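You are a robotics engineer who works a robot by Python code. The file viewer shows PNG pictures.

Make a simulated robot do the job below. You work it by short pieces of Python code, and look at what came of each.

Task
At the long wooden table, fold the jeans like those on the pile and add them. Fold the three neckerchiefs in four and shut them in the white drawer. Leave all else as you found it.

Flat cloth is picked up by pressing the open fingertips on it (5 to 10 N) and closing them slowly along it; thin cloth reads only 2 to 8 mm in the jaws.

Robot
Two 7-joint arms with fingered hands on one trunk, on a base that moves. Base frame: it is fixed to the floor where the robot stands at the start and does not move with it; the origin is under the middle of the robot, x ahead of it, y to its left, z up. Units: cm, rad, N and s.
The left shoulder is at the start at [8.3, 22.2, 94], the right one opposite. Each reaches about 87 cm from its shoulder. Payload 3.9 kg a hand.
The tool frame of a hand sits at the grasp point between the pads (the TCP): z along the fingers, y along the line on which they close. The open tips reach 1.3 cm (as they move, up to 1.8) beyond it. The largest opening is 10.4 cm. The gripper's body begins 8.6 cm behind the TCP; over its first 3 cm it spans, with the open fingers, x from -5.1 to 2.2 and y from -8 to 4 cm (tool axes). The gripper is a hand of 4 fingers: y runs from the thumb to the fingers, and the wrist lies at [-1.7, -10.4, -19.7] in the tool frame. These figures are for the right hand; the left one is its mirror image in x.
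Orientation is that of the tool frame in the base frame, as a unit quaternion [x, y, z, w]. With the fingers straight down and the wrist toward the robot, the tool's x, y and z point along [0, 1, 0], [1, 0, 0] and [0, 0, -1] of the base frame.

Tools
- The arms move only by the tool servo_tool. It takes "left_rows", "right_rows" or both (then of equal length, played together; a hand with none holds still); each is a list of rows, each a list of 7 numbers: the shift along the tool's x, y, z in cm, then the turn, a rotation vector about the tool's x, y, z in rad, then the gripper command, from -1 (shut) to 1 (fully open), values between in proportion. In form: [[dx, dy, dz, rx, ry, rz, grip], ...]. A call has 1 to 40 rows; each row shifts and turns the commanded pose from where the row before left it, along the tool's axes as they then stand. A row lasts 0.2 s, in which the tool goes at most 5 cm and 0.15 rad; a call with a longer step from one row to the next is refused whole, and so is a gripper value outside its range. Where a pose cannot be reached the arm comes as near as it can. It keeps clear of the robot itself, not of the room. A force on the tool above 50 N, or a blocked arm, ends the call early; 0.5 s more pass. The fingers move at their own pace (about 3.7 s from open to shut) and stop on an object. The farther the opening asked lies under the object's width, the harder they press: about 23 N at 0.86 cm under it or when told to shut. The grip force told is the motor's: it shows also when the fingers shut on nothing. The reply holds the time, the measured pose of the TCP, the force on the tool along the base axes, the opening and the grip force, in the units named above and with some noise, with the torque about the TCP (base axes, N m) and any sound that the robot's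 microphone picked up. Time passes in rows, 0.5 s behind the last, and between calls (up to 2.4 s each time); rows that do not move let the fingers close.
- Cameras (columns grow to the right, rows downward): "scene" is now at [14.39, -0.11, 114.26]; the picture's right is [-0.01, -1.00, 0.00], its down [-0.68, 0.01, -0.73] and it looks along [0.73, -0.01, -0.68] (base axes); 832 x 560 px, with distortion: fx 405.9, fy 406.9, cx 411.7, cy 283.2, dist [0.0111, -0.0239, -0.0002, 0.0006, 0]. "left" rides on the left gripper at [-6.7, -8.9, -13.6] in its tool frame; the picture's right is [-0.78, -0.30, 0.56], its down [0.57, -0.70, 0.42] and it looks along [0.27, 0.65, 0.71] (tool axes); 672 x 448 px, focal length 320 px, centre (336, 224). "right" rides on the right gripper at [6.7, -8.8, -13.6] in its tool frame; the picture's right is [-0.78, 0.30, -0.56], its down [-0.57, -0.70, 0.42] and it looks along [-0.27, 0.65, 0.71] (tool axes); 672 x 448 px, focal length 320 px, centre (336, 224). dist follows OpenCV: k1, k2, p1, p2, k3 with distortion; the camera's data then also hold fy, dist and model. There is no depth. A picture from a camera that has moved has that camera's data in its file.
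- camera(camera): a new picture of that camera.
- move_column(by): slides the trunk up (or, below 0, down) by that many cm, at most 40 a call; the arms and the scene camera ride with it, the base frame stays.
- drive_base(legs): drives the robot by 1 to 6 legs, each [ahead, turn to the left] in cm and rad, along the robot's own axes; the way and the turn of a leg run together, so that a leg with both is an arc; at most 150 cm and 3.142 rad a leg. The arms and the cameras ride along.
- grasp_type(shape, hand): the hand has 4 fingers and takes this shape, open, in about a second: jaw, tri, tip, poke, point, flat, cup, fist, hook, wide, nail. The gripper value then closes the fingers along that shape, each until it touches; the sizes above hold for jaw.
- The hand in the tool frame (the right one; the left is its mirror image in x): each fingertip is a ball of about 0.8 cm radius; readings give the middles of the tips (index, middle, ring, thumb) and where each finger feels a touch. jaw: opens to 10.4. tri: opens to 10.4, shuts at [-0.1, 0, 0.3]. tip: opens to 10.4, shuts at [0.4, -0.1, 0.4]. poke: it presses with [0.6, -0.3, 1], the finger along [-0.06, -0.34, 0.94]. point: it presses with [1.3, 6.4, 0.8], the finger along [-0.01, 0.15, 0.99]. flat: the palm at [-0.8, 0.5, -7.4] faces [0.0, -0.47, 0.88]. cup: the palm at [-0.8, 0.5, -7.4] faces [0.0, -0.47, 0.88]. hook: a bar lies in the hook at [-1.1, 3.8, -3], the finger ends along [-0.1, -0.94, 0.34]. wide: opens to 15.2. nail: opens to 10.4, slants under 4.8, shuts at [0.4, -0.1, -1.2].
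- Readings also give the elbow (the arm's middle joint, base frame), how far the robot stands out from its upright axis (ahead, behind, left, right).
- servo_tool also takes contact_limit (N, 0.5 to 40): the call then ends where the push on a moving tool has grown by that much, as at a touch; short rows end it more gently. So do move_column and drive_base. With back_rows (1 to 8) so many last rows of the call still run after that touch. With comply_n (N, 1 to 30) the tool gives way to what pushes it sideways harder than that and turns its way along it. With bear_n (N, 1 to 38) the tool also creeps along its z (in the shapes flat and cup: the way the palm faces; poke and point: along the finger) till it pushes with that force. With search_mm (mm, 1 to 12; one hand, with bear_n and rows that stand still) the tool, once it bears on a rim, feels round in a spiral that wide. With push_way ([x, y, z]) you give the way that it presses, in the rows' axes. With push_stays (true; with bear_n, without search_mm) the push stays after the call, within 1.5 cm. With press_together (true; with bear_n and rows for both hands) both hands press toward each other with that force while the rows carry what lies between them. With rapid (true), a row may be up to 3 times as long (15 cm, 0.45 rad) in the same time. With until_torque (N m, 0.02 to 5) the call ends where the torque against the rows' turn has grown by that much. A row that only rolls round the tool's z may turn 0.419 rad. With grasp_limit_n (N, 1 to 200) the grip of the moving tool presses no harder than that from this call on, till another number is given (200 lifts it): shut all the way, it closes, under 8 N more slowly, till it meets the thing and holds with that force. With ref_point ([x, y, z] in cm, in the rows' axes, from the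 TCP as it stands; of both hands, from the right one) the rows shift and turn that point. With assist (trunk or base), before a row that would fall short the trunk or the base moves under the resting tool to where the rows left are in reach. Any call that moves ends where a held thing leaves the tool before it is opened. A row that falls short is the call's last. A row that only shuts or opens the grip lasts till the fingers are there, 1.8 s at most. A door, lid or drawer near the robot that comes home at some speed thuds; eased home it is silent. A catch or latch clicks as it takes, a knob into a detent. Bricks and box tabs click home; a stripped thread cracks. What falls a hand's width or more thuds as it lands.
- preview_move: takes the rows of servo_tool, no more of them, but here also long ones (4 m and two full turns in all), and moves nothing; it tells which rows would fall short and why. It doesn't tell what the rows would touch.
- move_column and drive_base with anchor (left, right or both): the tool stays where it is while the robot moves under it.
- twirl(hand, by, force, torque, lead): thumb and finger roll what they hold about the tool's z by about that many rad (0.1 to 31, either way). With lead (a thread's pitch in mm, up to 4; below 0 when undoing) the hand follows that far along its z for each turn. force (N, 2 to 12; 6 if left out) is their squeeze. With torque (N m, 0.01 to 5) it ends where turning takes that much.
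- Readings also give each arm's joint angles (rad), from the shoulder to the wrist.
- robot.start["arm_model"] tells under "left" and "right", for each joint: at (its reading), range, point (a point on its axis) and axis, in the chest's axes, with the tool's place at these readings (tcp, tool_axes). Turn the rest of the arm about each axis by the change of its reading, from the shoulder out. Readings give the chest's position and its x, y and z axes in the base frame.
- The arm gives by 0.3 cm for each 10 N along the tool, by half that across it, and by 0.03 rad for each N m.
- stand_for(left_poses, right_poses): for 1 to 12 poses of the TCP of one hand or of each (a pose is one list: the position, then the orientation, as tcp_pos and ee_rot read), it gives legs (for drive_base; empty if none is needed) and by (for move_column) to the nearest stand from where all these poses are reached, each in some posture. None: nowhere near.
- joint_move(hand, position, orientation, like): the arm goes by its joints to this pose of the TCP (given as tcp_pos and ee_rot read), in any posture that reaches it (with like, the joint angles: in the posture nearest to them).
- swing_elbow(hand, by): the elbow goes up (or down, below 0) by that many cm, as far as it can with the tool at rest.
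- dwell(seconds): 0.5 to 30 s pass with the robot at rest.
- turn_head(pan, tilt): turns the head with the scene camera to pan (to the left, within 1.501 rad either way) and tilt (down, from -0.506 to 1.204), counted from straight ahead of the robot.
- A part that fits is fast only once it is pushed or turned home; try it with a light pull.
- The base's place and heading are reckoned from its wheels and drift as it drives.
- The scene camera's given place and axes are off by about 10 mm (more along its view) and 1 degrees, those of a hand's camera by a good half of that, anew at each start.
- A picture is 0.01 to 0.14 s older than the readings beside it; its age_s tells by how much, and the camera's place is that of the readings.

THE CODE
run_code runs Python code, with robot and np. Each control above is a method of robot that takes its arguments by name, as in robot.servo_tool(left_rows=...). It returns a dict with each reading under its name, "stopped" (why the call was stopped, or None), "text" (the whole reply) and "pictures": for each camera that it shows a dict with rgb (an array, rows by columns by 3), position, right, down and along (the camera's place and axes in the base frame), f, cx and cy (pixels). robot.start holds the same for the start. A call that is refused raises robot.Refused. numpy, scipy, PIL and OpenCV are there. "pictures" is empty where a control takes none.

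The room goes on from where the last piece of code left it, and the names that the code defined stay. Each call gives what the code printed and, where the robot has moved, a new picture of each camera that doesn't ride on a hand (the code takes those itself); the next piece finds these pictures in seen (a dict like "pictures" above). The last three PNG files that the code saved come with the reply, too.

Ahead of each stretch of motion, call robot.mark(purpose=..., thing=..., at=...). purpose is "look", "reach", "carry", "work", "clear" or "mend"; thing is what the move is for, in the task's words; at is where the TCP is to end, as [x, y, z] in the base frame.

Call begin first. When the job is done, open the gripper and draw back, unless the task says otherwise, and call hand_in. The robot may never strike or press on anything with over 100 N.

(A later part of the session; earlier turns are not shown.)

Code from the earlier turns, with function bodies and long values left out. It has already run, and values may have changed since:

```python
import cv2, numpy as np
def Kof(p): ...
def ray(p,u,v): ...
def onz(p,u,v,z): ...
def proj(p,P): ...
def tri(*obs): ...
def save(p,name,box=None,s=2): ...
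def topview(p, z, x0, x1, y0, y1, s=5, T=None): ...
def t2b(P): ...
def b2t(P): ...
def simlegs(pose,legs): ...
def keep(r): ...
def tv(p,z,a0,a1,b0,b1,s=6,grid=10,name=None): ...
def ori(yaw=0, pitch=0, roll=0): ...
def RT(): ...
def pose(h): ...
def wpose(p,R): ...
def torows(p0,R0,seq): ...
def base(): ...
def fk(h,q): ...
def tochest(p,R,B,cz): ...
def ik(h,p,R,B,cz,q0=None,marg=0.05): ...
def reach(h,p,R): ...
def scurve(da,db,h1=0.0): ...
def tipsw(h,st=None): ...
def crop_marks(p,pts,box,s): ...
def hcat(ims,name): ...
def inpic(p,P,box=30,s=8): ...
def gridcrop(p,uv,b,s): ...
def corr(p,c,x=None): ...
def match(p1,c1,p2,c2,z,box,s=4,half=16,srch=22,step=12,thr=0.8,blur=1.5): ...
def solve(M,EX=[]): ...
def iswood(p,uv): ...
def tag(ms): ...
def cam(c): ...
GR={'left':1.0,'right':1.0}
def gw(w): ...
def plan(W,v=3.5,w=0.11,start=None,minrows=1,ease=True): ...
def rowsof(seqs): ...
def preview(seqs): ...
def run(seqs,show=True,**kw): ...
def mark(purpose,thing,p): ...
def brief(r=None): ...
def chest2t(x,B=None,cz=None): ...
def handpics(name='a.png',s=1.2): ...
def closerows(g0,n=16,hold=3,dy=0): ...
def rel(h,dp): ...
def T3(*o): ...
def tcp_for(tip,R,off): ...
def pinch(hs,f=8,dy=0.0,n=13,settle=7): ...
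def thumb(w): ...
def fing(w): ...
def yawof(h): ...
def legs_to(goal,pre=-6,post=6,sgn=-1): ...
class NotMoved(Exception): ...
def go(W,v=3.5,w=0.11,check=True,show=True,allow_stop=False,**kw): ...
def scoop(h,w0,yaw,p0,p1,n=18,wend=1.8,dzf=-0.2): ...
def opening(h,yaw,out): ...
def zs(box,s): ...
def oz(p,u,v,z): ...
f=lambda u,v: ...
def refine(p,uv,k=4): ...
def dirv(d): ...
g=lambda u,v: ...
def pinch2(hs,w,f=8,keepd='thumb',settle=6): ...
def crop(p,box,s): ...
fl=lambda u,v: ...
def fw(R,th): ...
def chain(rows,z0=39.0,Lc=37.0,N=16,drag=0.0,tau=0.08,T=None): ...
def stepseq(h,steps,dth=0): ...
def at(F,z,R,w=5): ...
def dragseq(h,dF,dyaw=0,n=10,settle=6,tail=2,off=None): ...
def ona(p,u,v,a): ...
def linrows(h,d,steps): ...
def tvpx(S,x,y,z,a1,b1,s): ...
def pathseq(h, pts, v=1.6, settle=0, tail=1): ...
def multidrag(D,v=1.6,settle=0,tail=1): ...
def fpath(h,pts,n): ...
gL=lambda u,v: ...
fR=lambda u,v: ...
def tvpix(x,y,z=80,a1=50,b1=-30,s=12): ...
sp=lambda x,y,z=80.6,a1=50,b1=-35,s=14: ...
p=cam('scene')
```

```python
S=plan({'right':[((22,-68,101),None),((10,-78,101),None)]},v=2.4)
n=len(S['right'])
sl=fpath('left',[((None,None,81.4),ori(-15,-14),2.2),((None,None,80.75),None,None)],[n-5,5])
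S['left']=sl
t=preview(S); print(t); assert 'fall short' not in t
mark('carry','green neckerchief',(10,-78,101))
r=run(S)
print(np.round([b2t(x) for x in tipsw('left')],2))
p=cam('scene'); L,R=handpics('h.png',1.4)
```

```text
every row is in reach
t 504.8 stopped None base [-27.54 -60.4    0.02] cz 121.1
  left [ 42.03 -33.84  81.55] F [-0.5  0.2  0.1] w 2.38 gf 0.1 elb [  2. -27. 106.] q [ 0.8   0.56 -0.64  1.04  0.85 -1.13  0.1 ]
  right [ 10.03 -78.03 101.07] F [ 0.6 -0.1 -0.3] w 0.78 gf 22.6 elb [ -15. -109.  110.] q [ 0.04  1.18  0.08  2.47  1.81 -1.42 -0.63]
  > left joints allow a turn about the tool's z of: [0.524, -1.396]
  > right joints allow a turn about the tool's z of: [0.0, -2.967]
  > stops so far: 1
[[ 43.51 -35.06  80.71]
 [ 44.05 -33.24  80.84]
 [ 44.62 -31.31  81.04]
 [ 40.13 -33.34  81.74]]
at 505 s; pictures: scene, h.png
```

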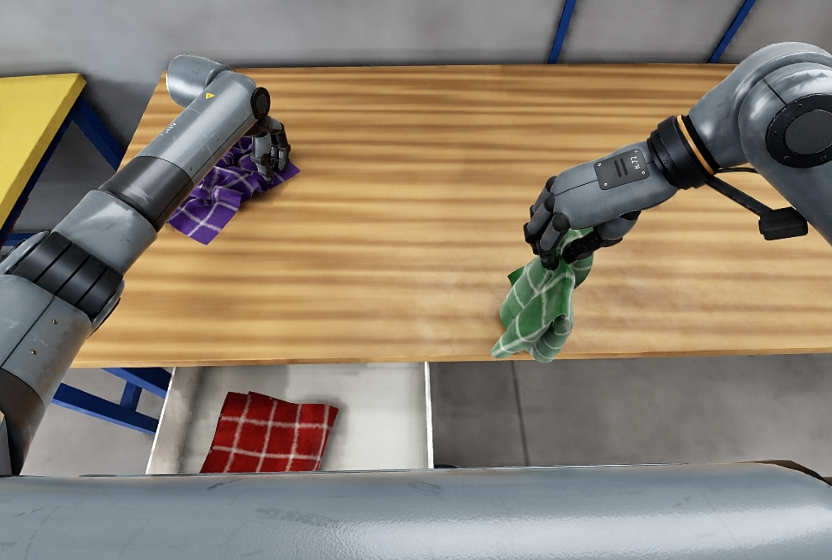

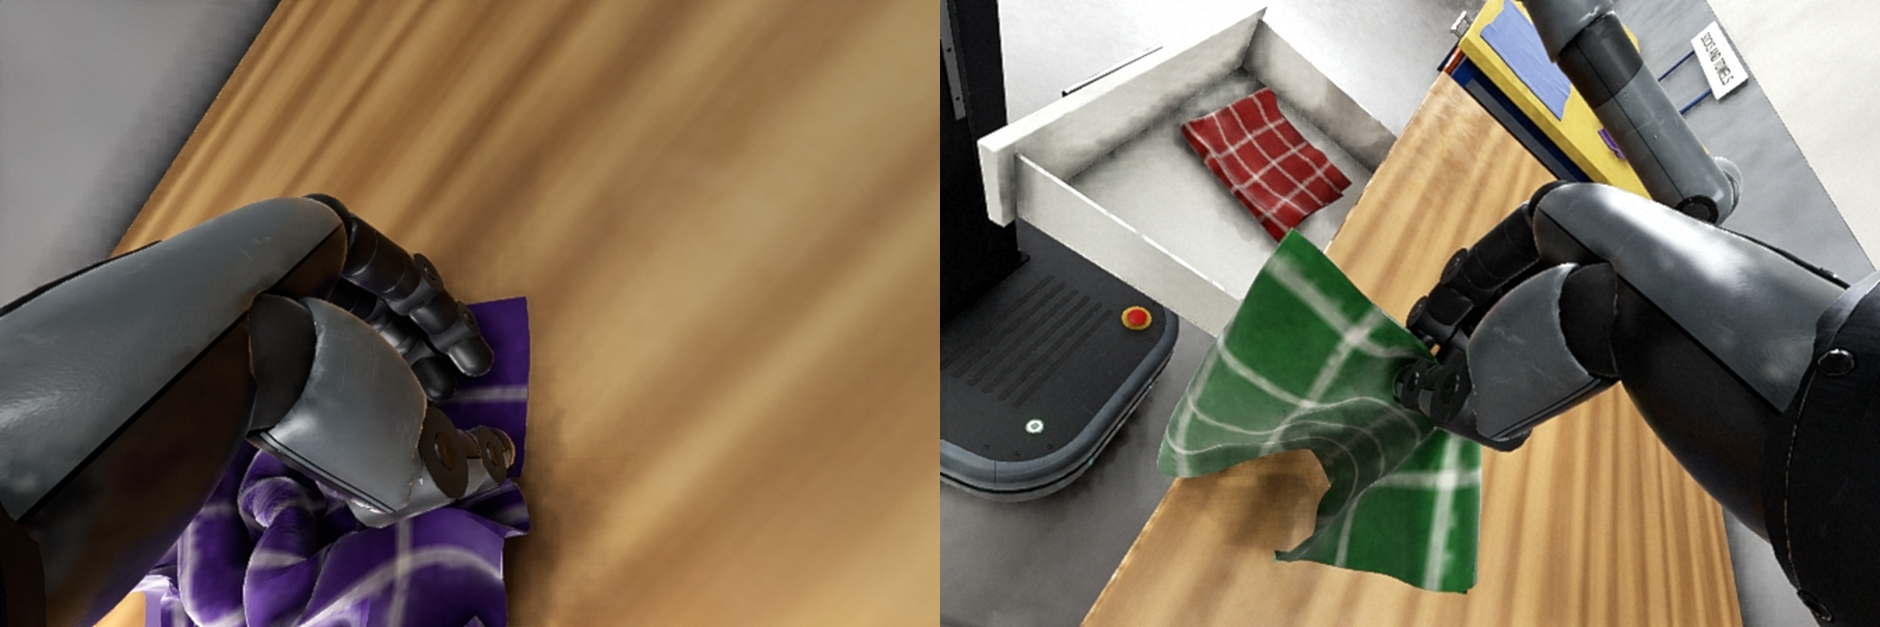

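```python
S=multidrag({'left':[(41.5,-50,-8),(36.5,-68,-20)]},v=1.7,settle=5,tail=1)
t=preview(S); print(t,len(S['left'])); assert 'fall short' not in t
mark('work','purple neckerchief',S['left'][-1][0])
r=run(S,bear_n=6,push_stays=True)
print(np.round([b2t(x) for x in tipsw('left')],2))
p=cam('scene'); tv(p,80.6,10,70,-85,-5,11,5,'t.png'); L,R=handpics('h.png',1.4)
```

```text
every row is in reach 28
t 513.4 stopped None base [-27.54 -60.4    0.02] cz 121.11
  left [ 35.11 -66.9   81.43] F [0.5 2.1 7. ] w 2.27 gf 0.0 elb [  4. -41. 105.] q [ 0.91  0.08 -0.88  1.05  0.64 -1.17  0.31]
  right [  9.98 -78.05 101.11] F [ 0.6 -0.2 -0.6] w 0.78 gf 23.4 elb [ -15. -109.  110.] q [ 0.05  1.18  0.08  2.47  1.81 -1.42 -0.63]
  > left_still pressing with: 6
  > left joints allow a turn about the tool's z of: [0.698, -1.047]
  > stops so far: 1
[[ 36.1  -68.55  80.6 ]
 [ 37.17 -66.99  80.56]
 [ 38.4  -65.38  80.92]
 [ 33.48 -65.8   81.61]]
at 513 s; pictures: scene, t.png, h.png
```

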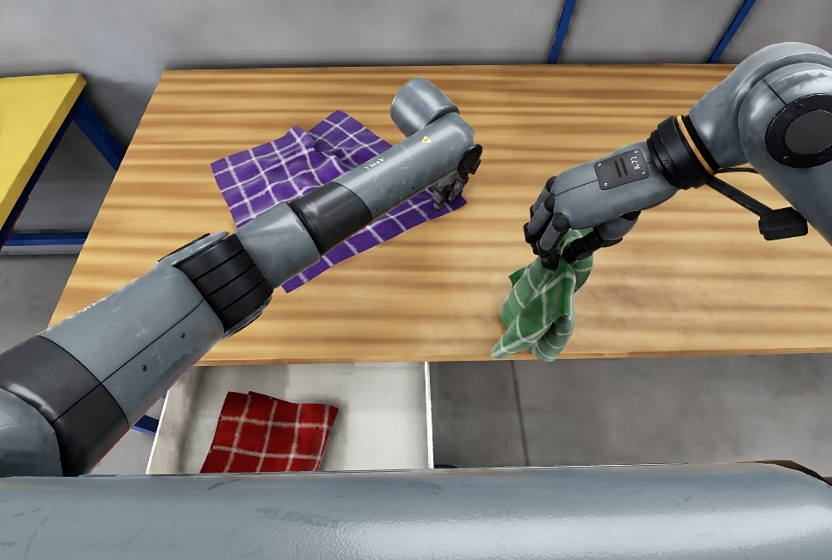

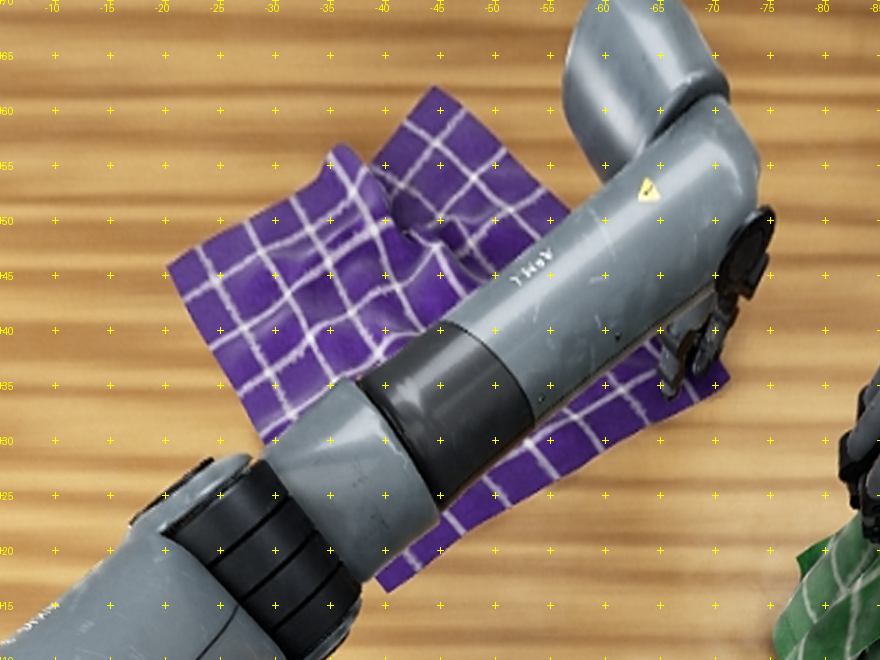

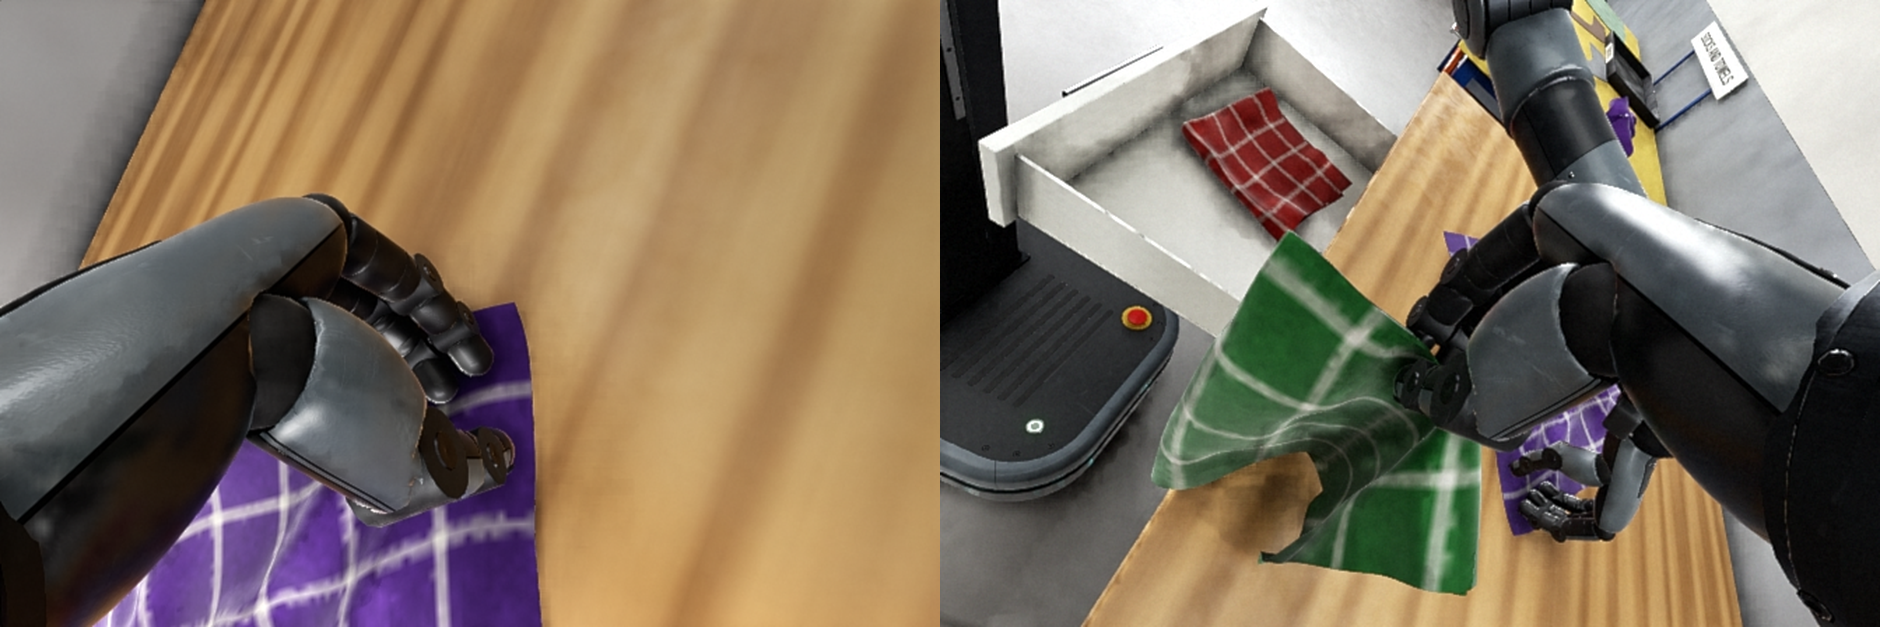

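```python
mark('carry','green neckerchief',(-7,-78,101))
r=keep(robot.drive_base(legs=[[-17,0]],contact_limit=15)); brief()
print(np.round([b2t(x) for x in tipsw('left')],2))
p=cam('scene'); tv(p,80.6,0,65,-90,-10,11,5,'t.png'); tv(p,68,-25,12,-70,-18,16,5,'d.png'); L,R=handpics('h.png',1.4)
```

```text
t 519.0 stopped None base [-44.55 -60.46   0.02] cz 121.11
  left [ 18.21 -67.48  81.49] F [ 1.1 -0.4  7.7] w 2.15 gf 0.0 elb [-13. -41. 105.] q [ 0.92  0.08 -0.88  1.04  0.64 -1.17  0.3 ]
  right [ -7.01 -78.41 101.07] F [ 0.4  0.  -0.4] w 0.78 gf 22.9 elb [ -32. -109.  110.] q [ 0.05  1.18  0.08  2.47  1.81 -1.42 -0.63]
  > stops so far: 1
[[ 19.04 -69.04  80.59]
 [ 20.26 -67.59  80.62]
 [ 21.51 -66.    80.98]
 [ 16.59 -66.37  81.67]]
at 520 s; pictures: scene, t.png, d.png, h.png
```

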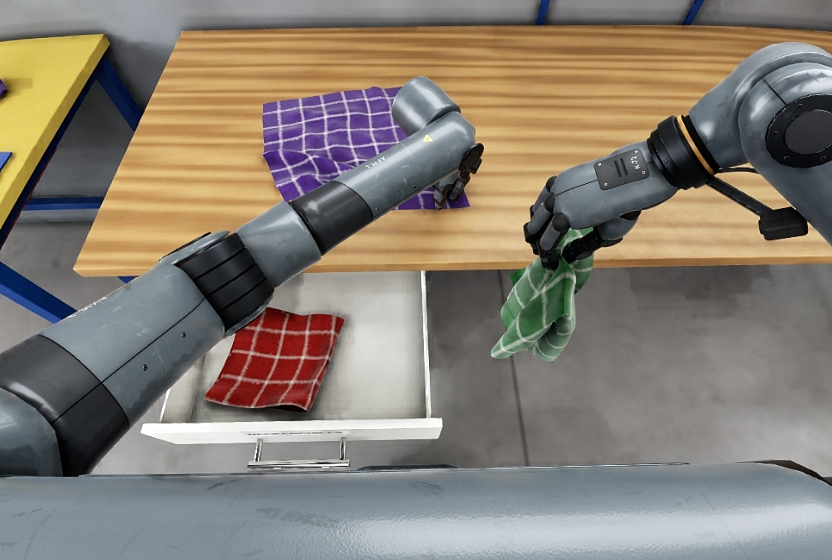

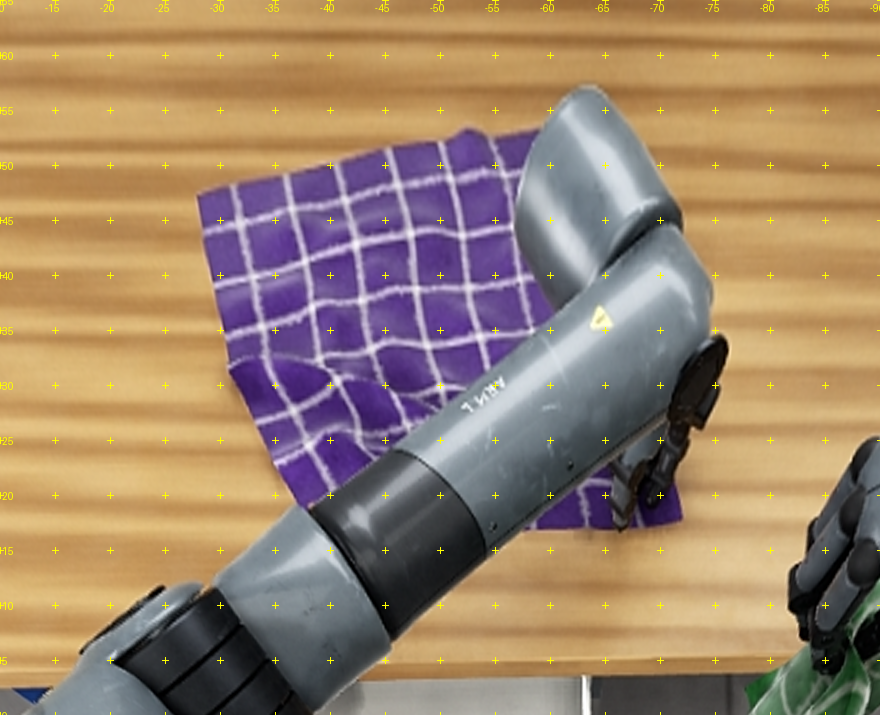

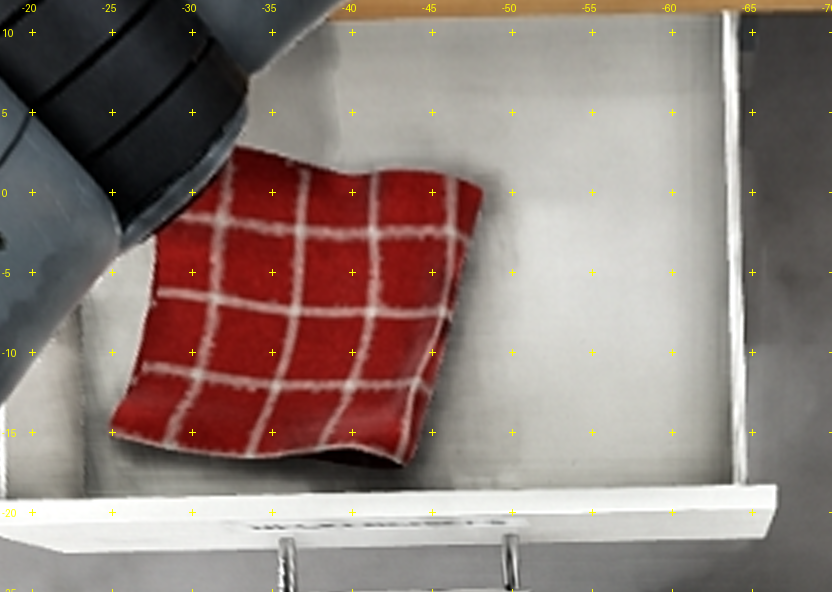

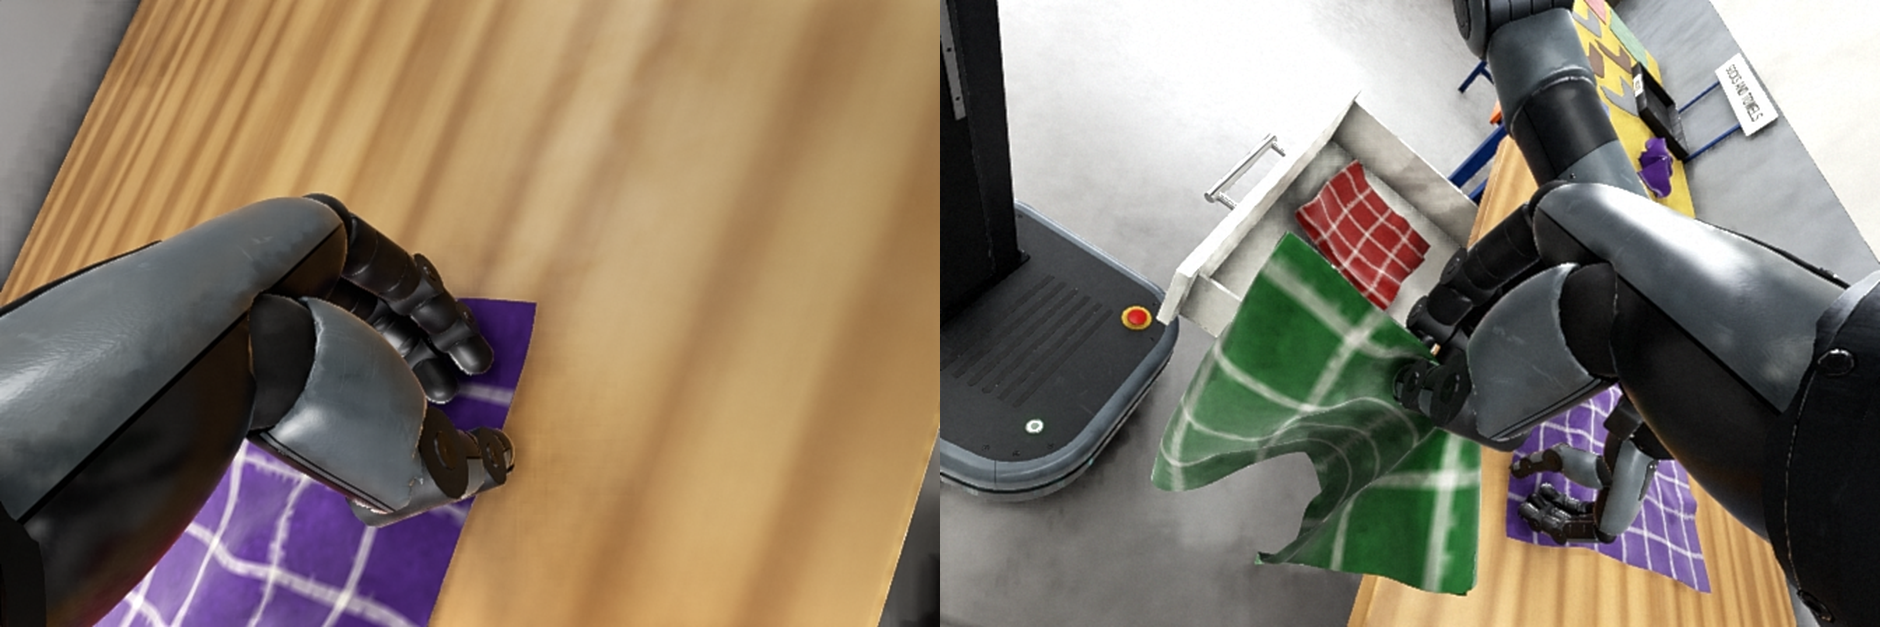

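```python
pl,Rl=pose('left')
W={'right':[((-7.2,-77,97),None,None),((-7.5,-75,90),ori(90,-4),None),((-7.5,-72,85.5),ori(90,-10),None)],
   'left':[(pl+[0,1.0,4.5],None,gw(3)),((14.5,-52,89),ori(-15,-8),gw(4)),((12.5,-38,88),ori(0,-5),gw(4.5))]}
S=plan(W,v=3.2); t=preview(S); print(t,len(S['left'])); assert 'fall short' not in t
mark('carry','green neckerchief',W['right'][-1][0])
r=run(S)
p=cam('scene'); save(p,'s.png',(300,220,600,480),3); tv(p,80.6,0,65,-90,-10,11,5,'t.png'); L,R=handpics('h.png',1.4)
```

```text
every row is in reach 12
t 523.6 stopped None base [-44.55 -60.45   0.02] cz 121.18
  left [ 12.51 -37.95  87.9 ] F [ 0.1  0.2 -0.1] w 4.4 gf 0.1 elb [-26. -20. 101.] q [ 0.34  0.74 -0.52  1.95  0.46 -1.36  0.73]
  right [ -7.47 -72.    85.52] F [ 0.5 -0.1 -0.6] w 0.78 gf 22.9 elb [ -29. -105.  105.] q [ 0.2   0.99 -0.65  2.38  1.12 -1.3  -0.49]
  > left joints allow a turn about the tool's z of: [3.665, -1.571]
  > right joints allow a turn about the tool's z of: [2.618, -3.491]
  > stops so far: 1
at 525 s; pictures: scene, s.png, t.png, h.png
```

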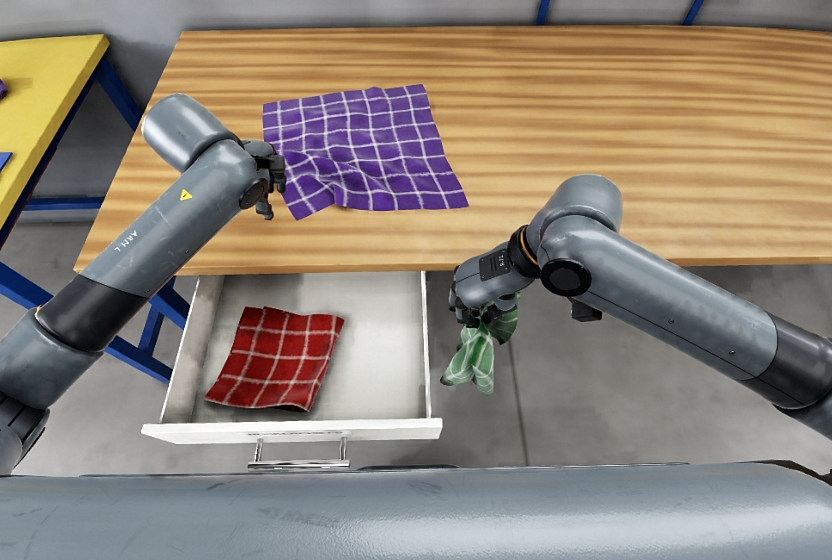

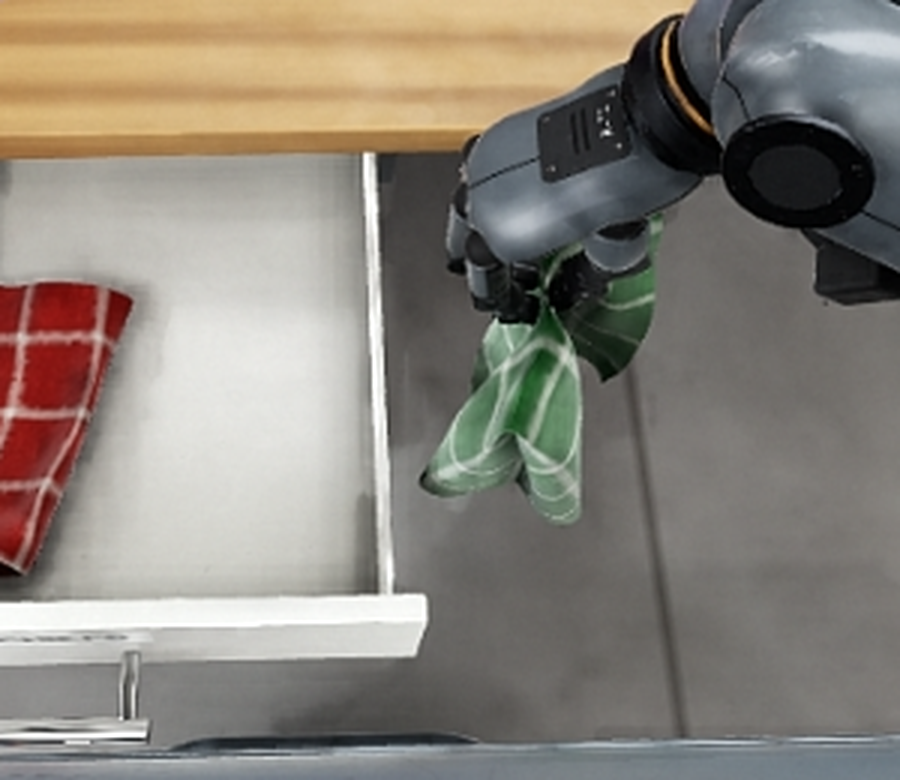

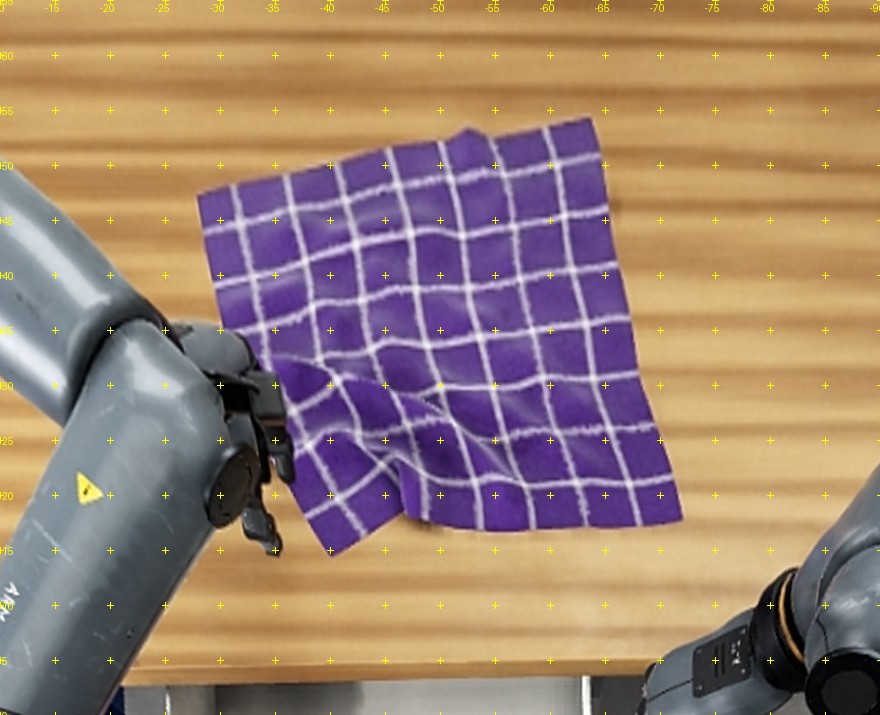

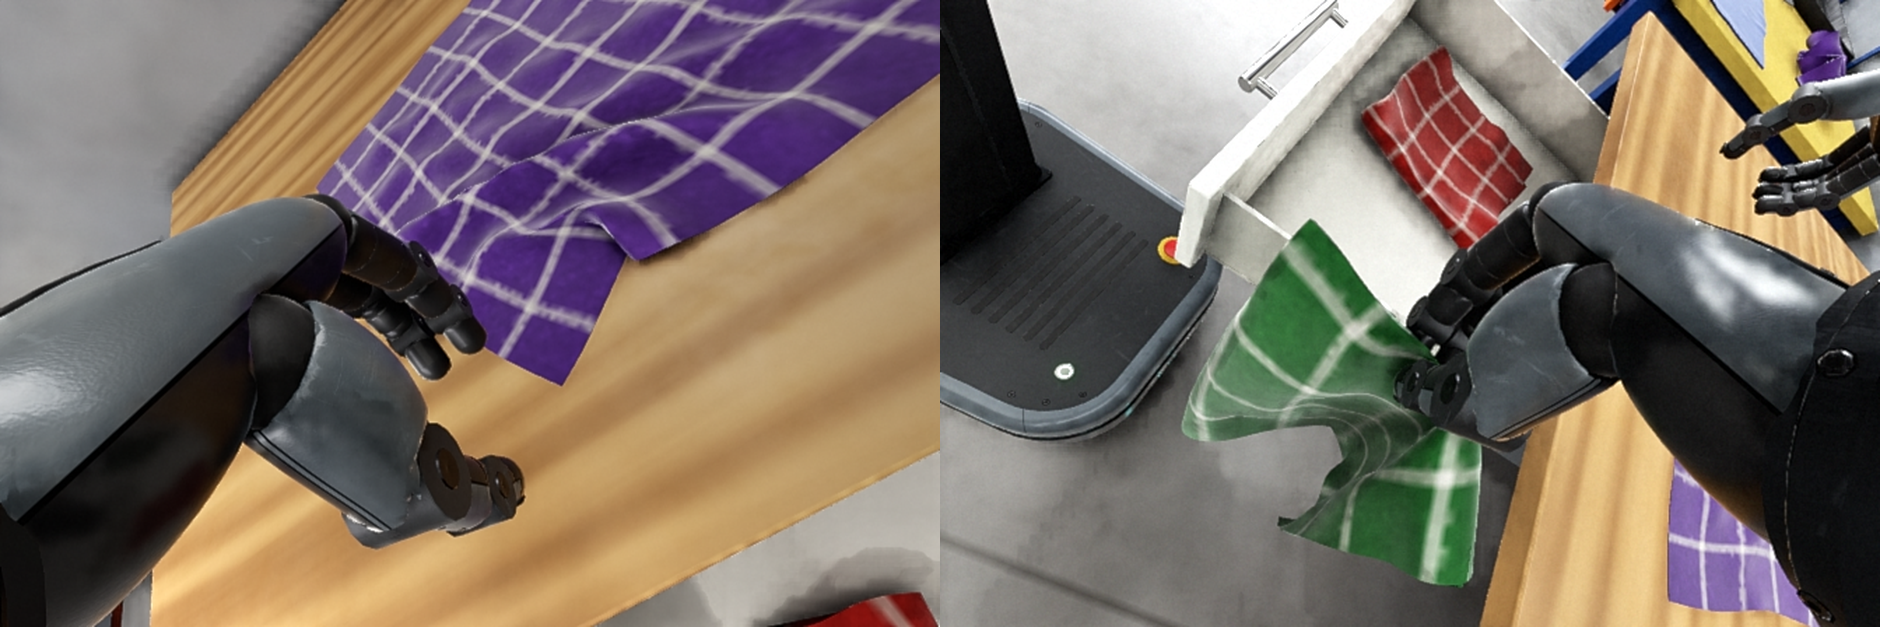

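```python
W={'right':[((-7.5,-66,84),ori(90,-18),None),((-7.5,-58.5,82),ori(90,-26),None),((-7.5,-52.5,79),ori(90,-30),None)]}
S=plan(W,v=2.0); t=preview(S); print(t); assert 'fall short' not in t
S2=plan({'right':W['right']+[((-7.5,-47,74.5),ori(90,-32),None),((-7.5,-43,71),ori(90,-32),None)]},v=2.0); print(preview(S2))
mark('carry','green neckerchief',(-7.5,-43,71))
r=run(S)
p=cam('scene'); save(p,'s.png',(240,220,540,480),3.5); L,R=handpics('h.png',1.4)
```

```text
every row is in reach
every row is in reach
t 528.4 stopped None base [-44.55 -60.45   0.02] cz 121.18
  left [ 12.53 -37.9   87.9 ] F [-0.5  0.2  0.5] w 4.4 gf 0.0 elb [-26. -20. 101.] q [ 0.34  0.74 -0.52  1.95  0.46 -1.35  0.72]
  right [ -7.43 -52.47  78.94] F [ 0.7 -0.3 -0.6] w 0.78 gf 23.1 elb [-17. -85. 100.] q [ 0.68  0.27 -1.23  1.79  0.73 -1.56 -0.08]
  > right joints allow a turn about the tool's z of: [1.571, -0.873]
  > stops so far: 1
at 529 s; pictures: scene, s.png, h.png
```

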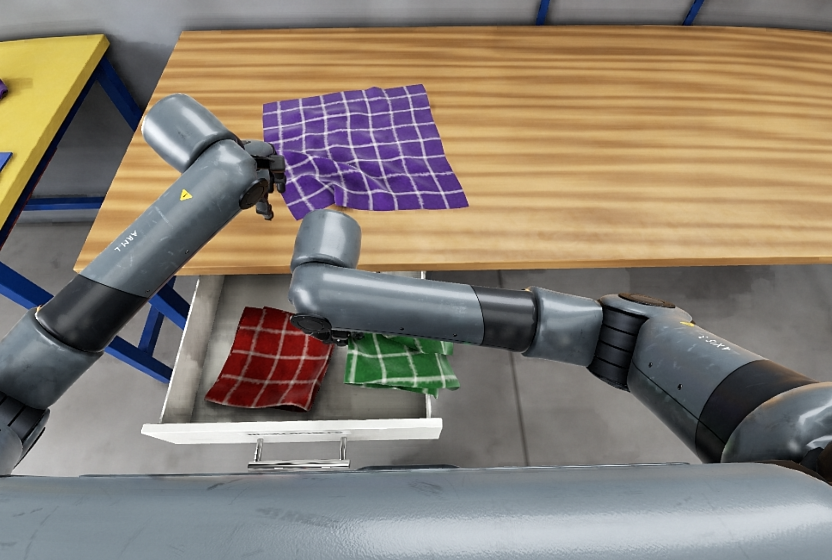

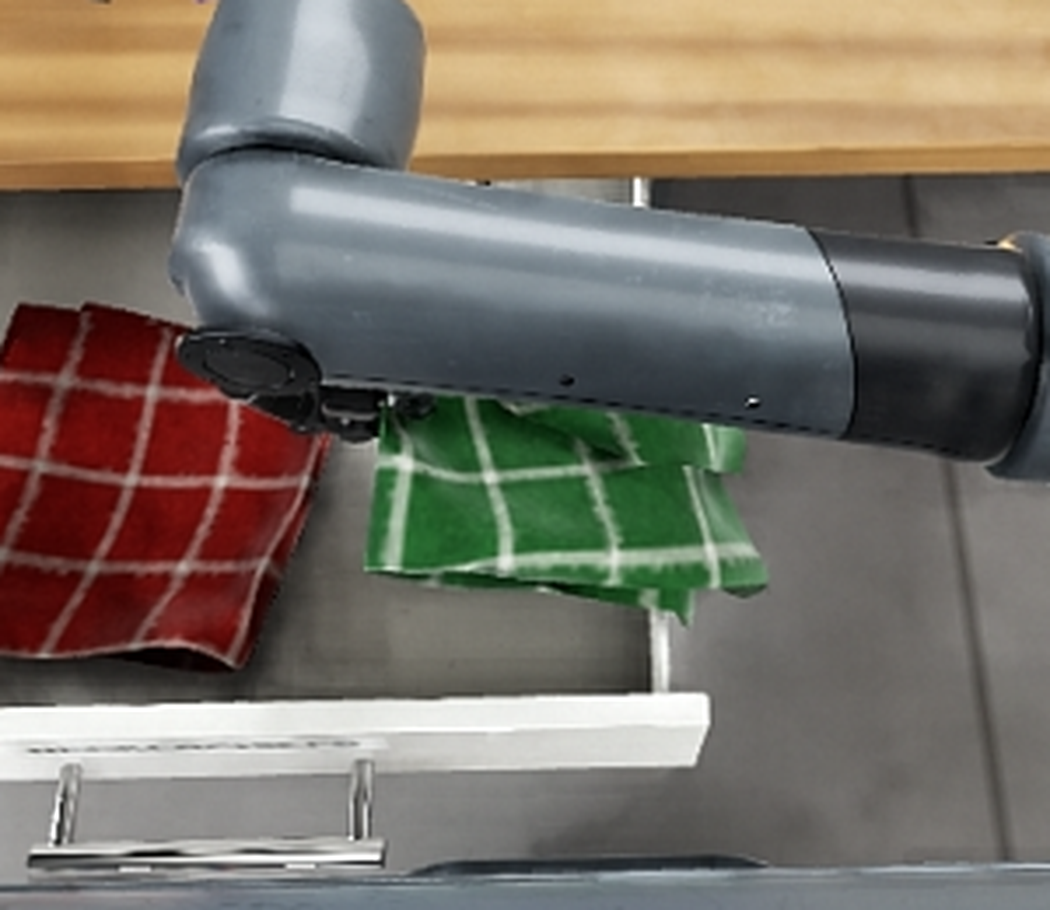

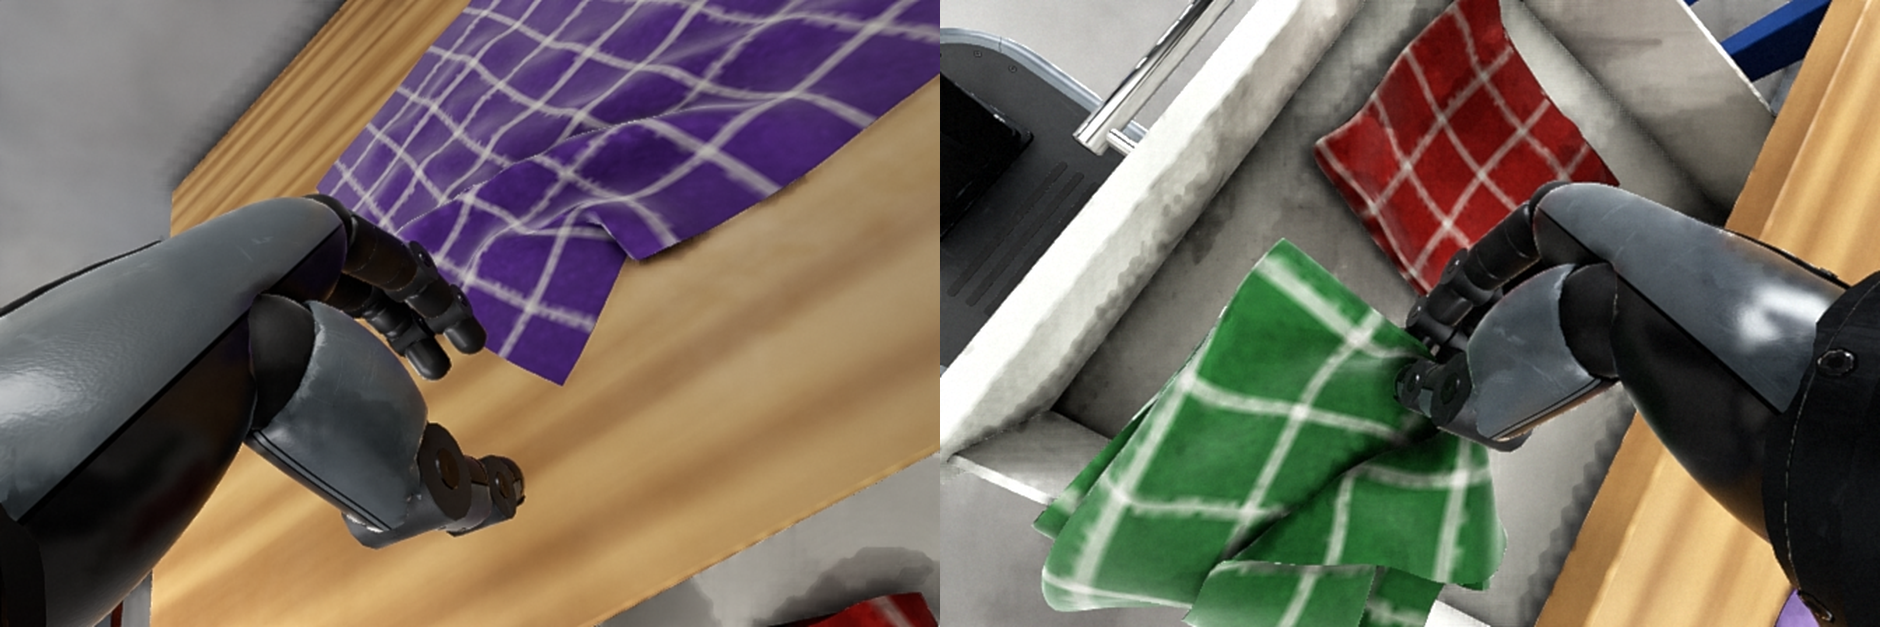

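```python
save(R,'r.png',(40,140,440,448),3.6)
for nm,uv in [('near hinge',(1284,238)),('far hinge end',(1490,588)),('far hinge mid',(1490,470)),('pleat end',(1222,562)),('near end',(1045,595)),('low near end',(1035,525))]:
    print(nm,[np.round(oz(*fR(*uv),z),1) for z in (76,78,80)])
```

```text
near hinge [array([-15.4, -50.5,  76. ]), array([-15.3, -50.8,  78. ]), array([-15.2, -51.2,  80. ])]
far hinge end [array([  2.6, -58.8,  76. ]), array([  0.9, -58.3,  78. ]), array([ -0.8, -57.9,  80. ])]
far hinge mid [array([ -0.8, -53.9,  76. ]), array([ -2.1, -53.9,  78. ]), array([ -3.5, -53.9,  80. ])]
pleat end [array([ -9.7, -63. ,  76. ]), array([-10.1, -62.1,  78. ]), array([-10.6, -61.2,  80. ])]
near end [array([-14.5, -66.6,  76. ]), array([-14.5, -65.3,  78. ]), array([-14.5, -64.1,  80. ])]
low near end [array([-16.3, -64.6,  76. ]), array([-16.1, -63.6,  78. ]), array([-15.9, -62.5,  80. ])]
at 529 s; pictures: r.png
```

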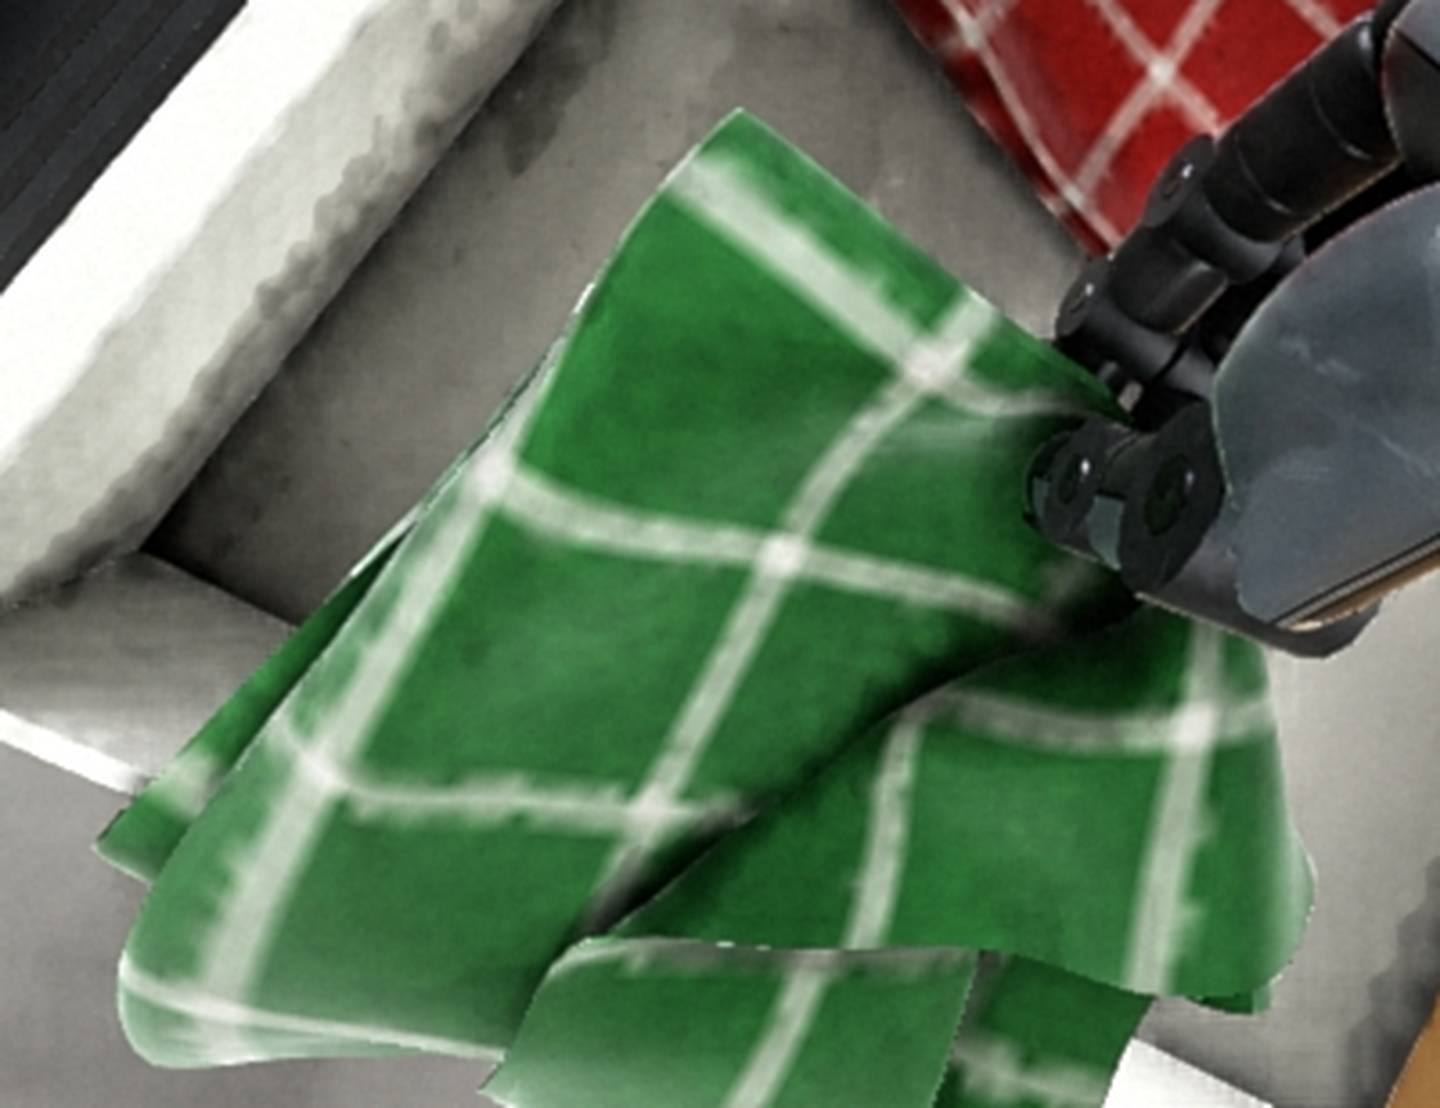

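```python
W={'right':[((-7.5,-48.5,76),ori(107,-30),None),((-7.5,-44.5,72.5),ori(115,-30),None)]}
S=plan(W,v=1.5,w=0.08); t=preview(S); print(t); assert 'fall short' not in t
r=run(S)
p=cam('scene'); save(p,'s.png',(240,240,500,460),4); L,R=handpics('h.png',1.4); save(R,'r.png',(40,140,440,448),3)
```

```text
every row is in reach
t 531.4 stopped None base [-44.55 -60.45   0.02] cz 121.18
  left [ 12.52 -37.9   87.9 ] F [-0.5  0.1  0.4] w 4.4 gf 0.2 elb [-26. -20. 101.] q [ 0.34  0.74 -0.52  1.95  0.46 -1.35  0.72]
  right [ -7.53 -44.5   72.43] F [ 0.2 -0.2 -0.3] w 0.75 gf 23.6 elb [-16. -76. 101.] q [ 0.8  -0.01 -1.38  1.35  0.83 -1.35 -0.5 ]
  > right joints allow a turn about the tool's z of: [1.396, -0.524]
  > stops so far: 1
at 532 s; pictures: scene, s.png, h.png, r.png
```

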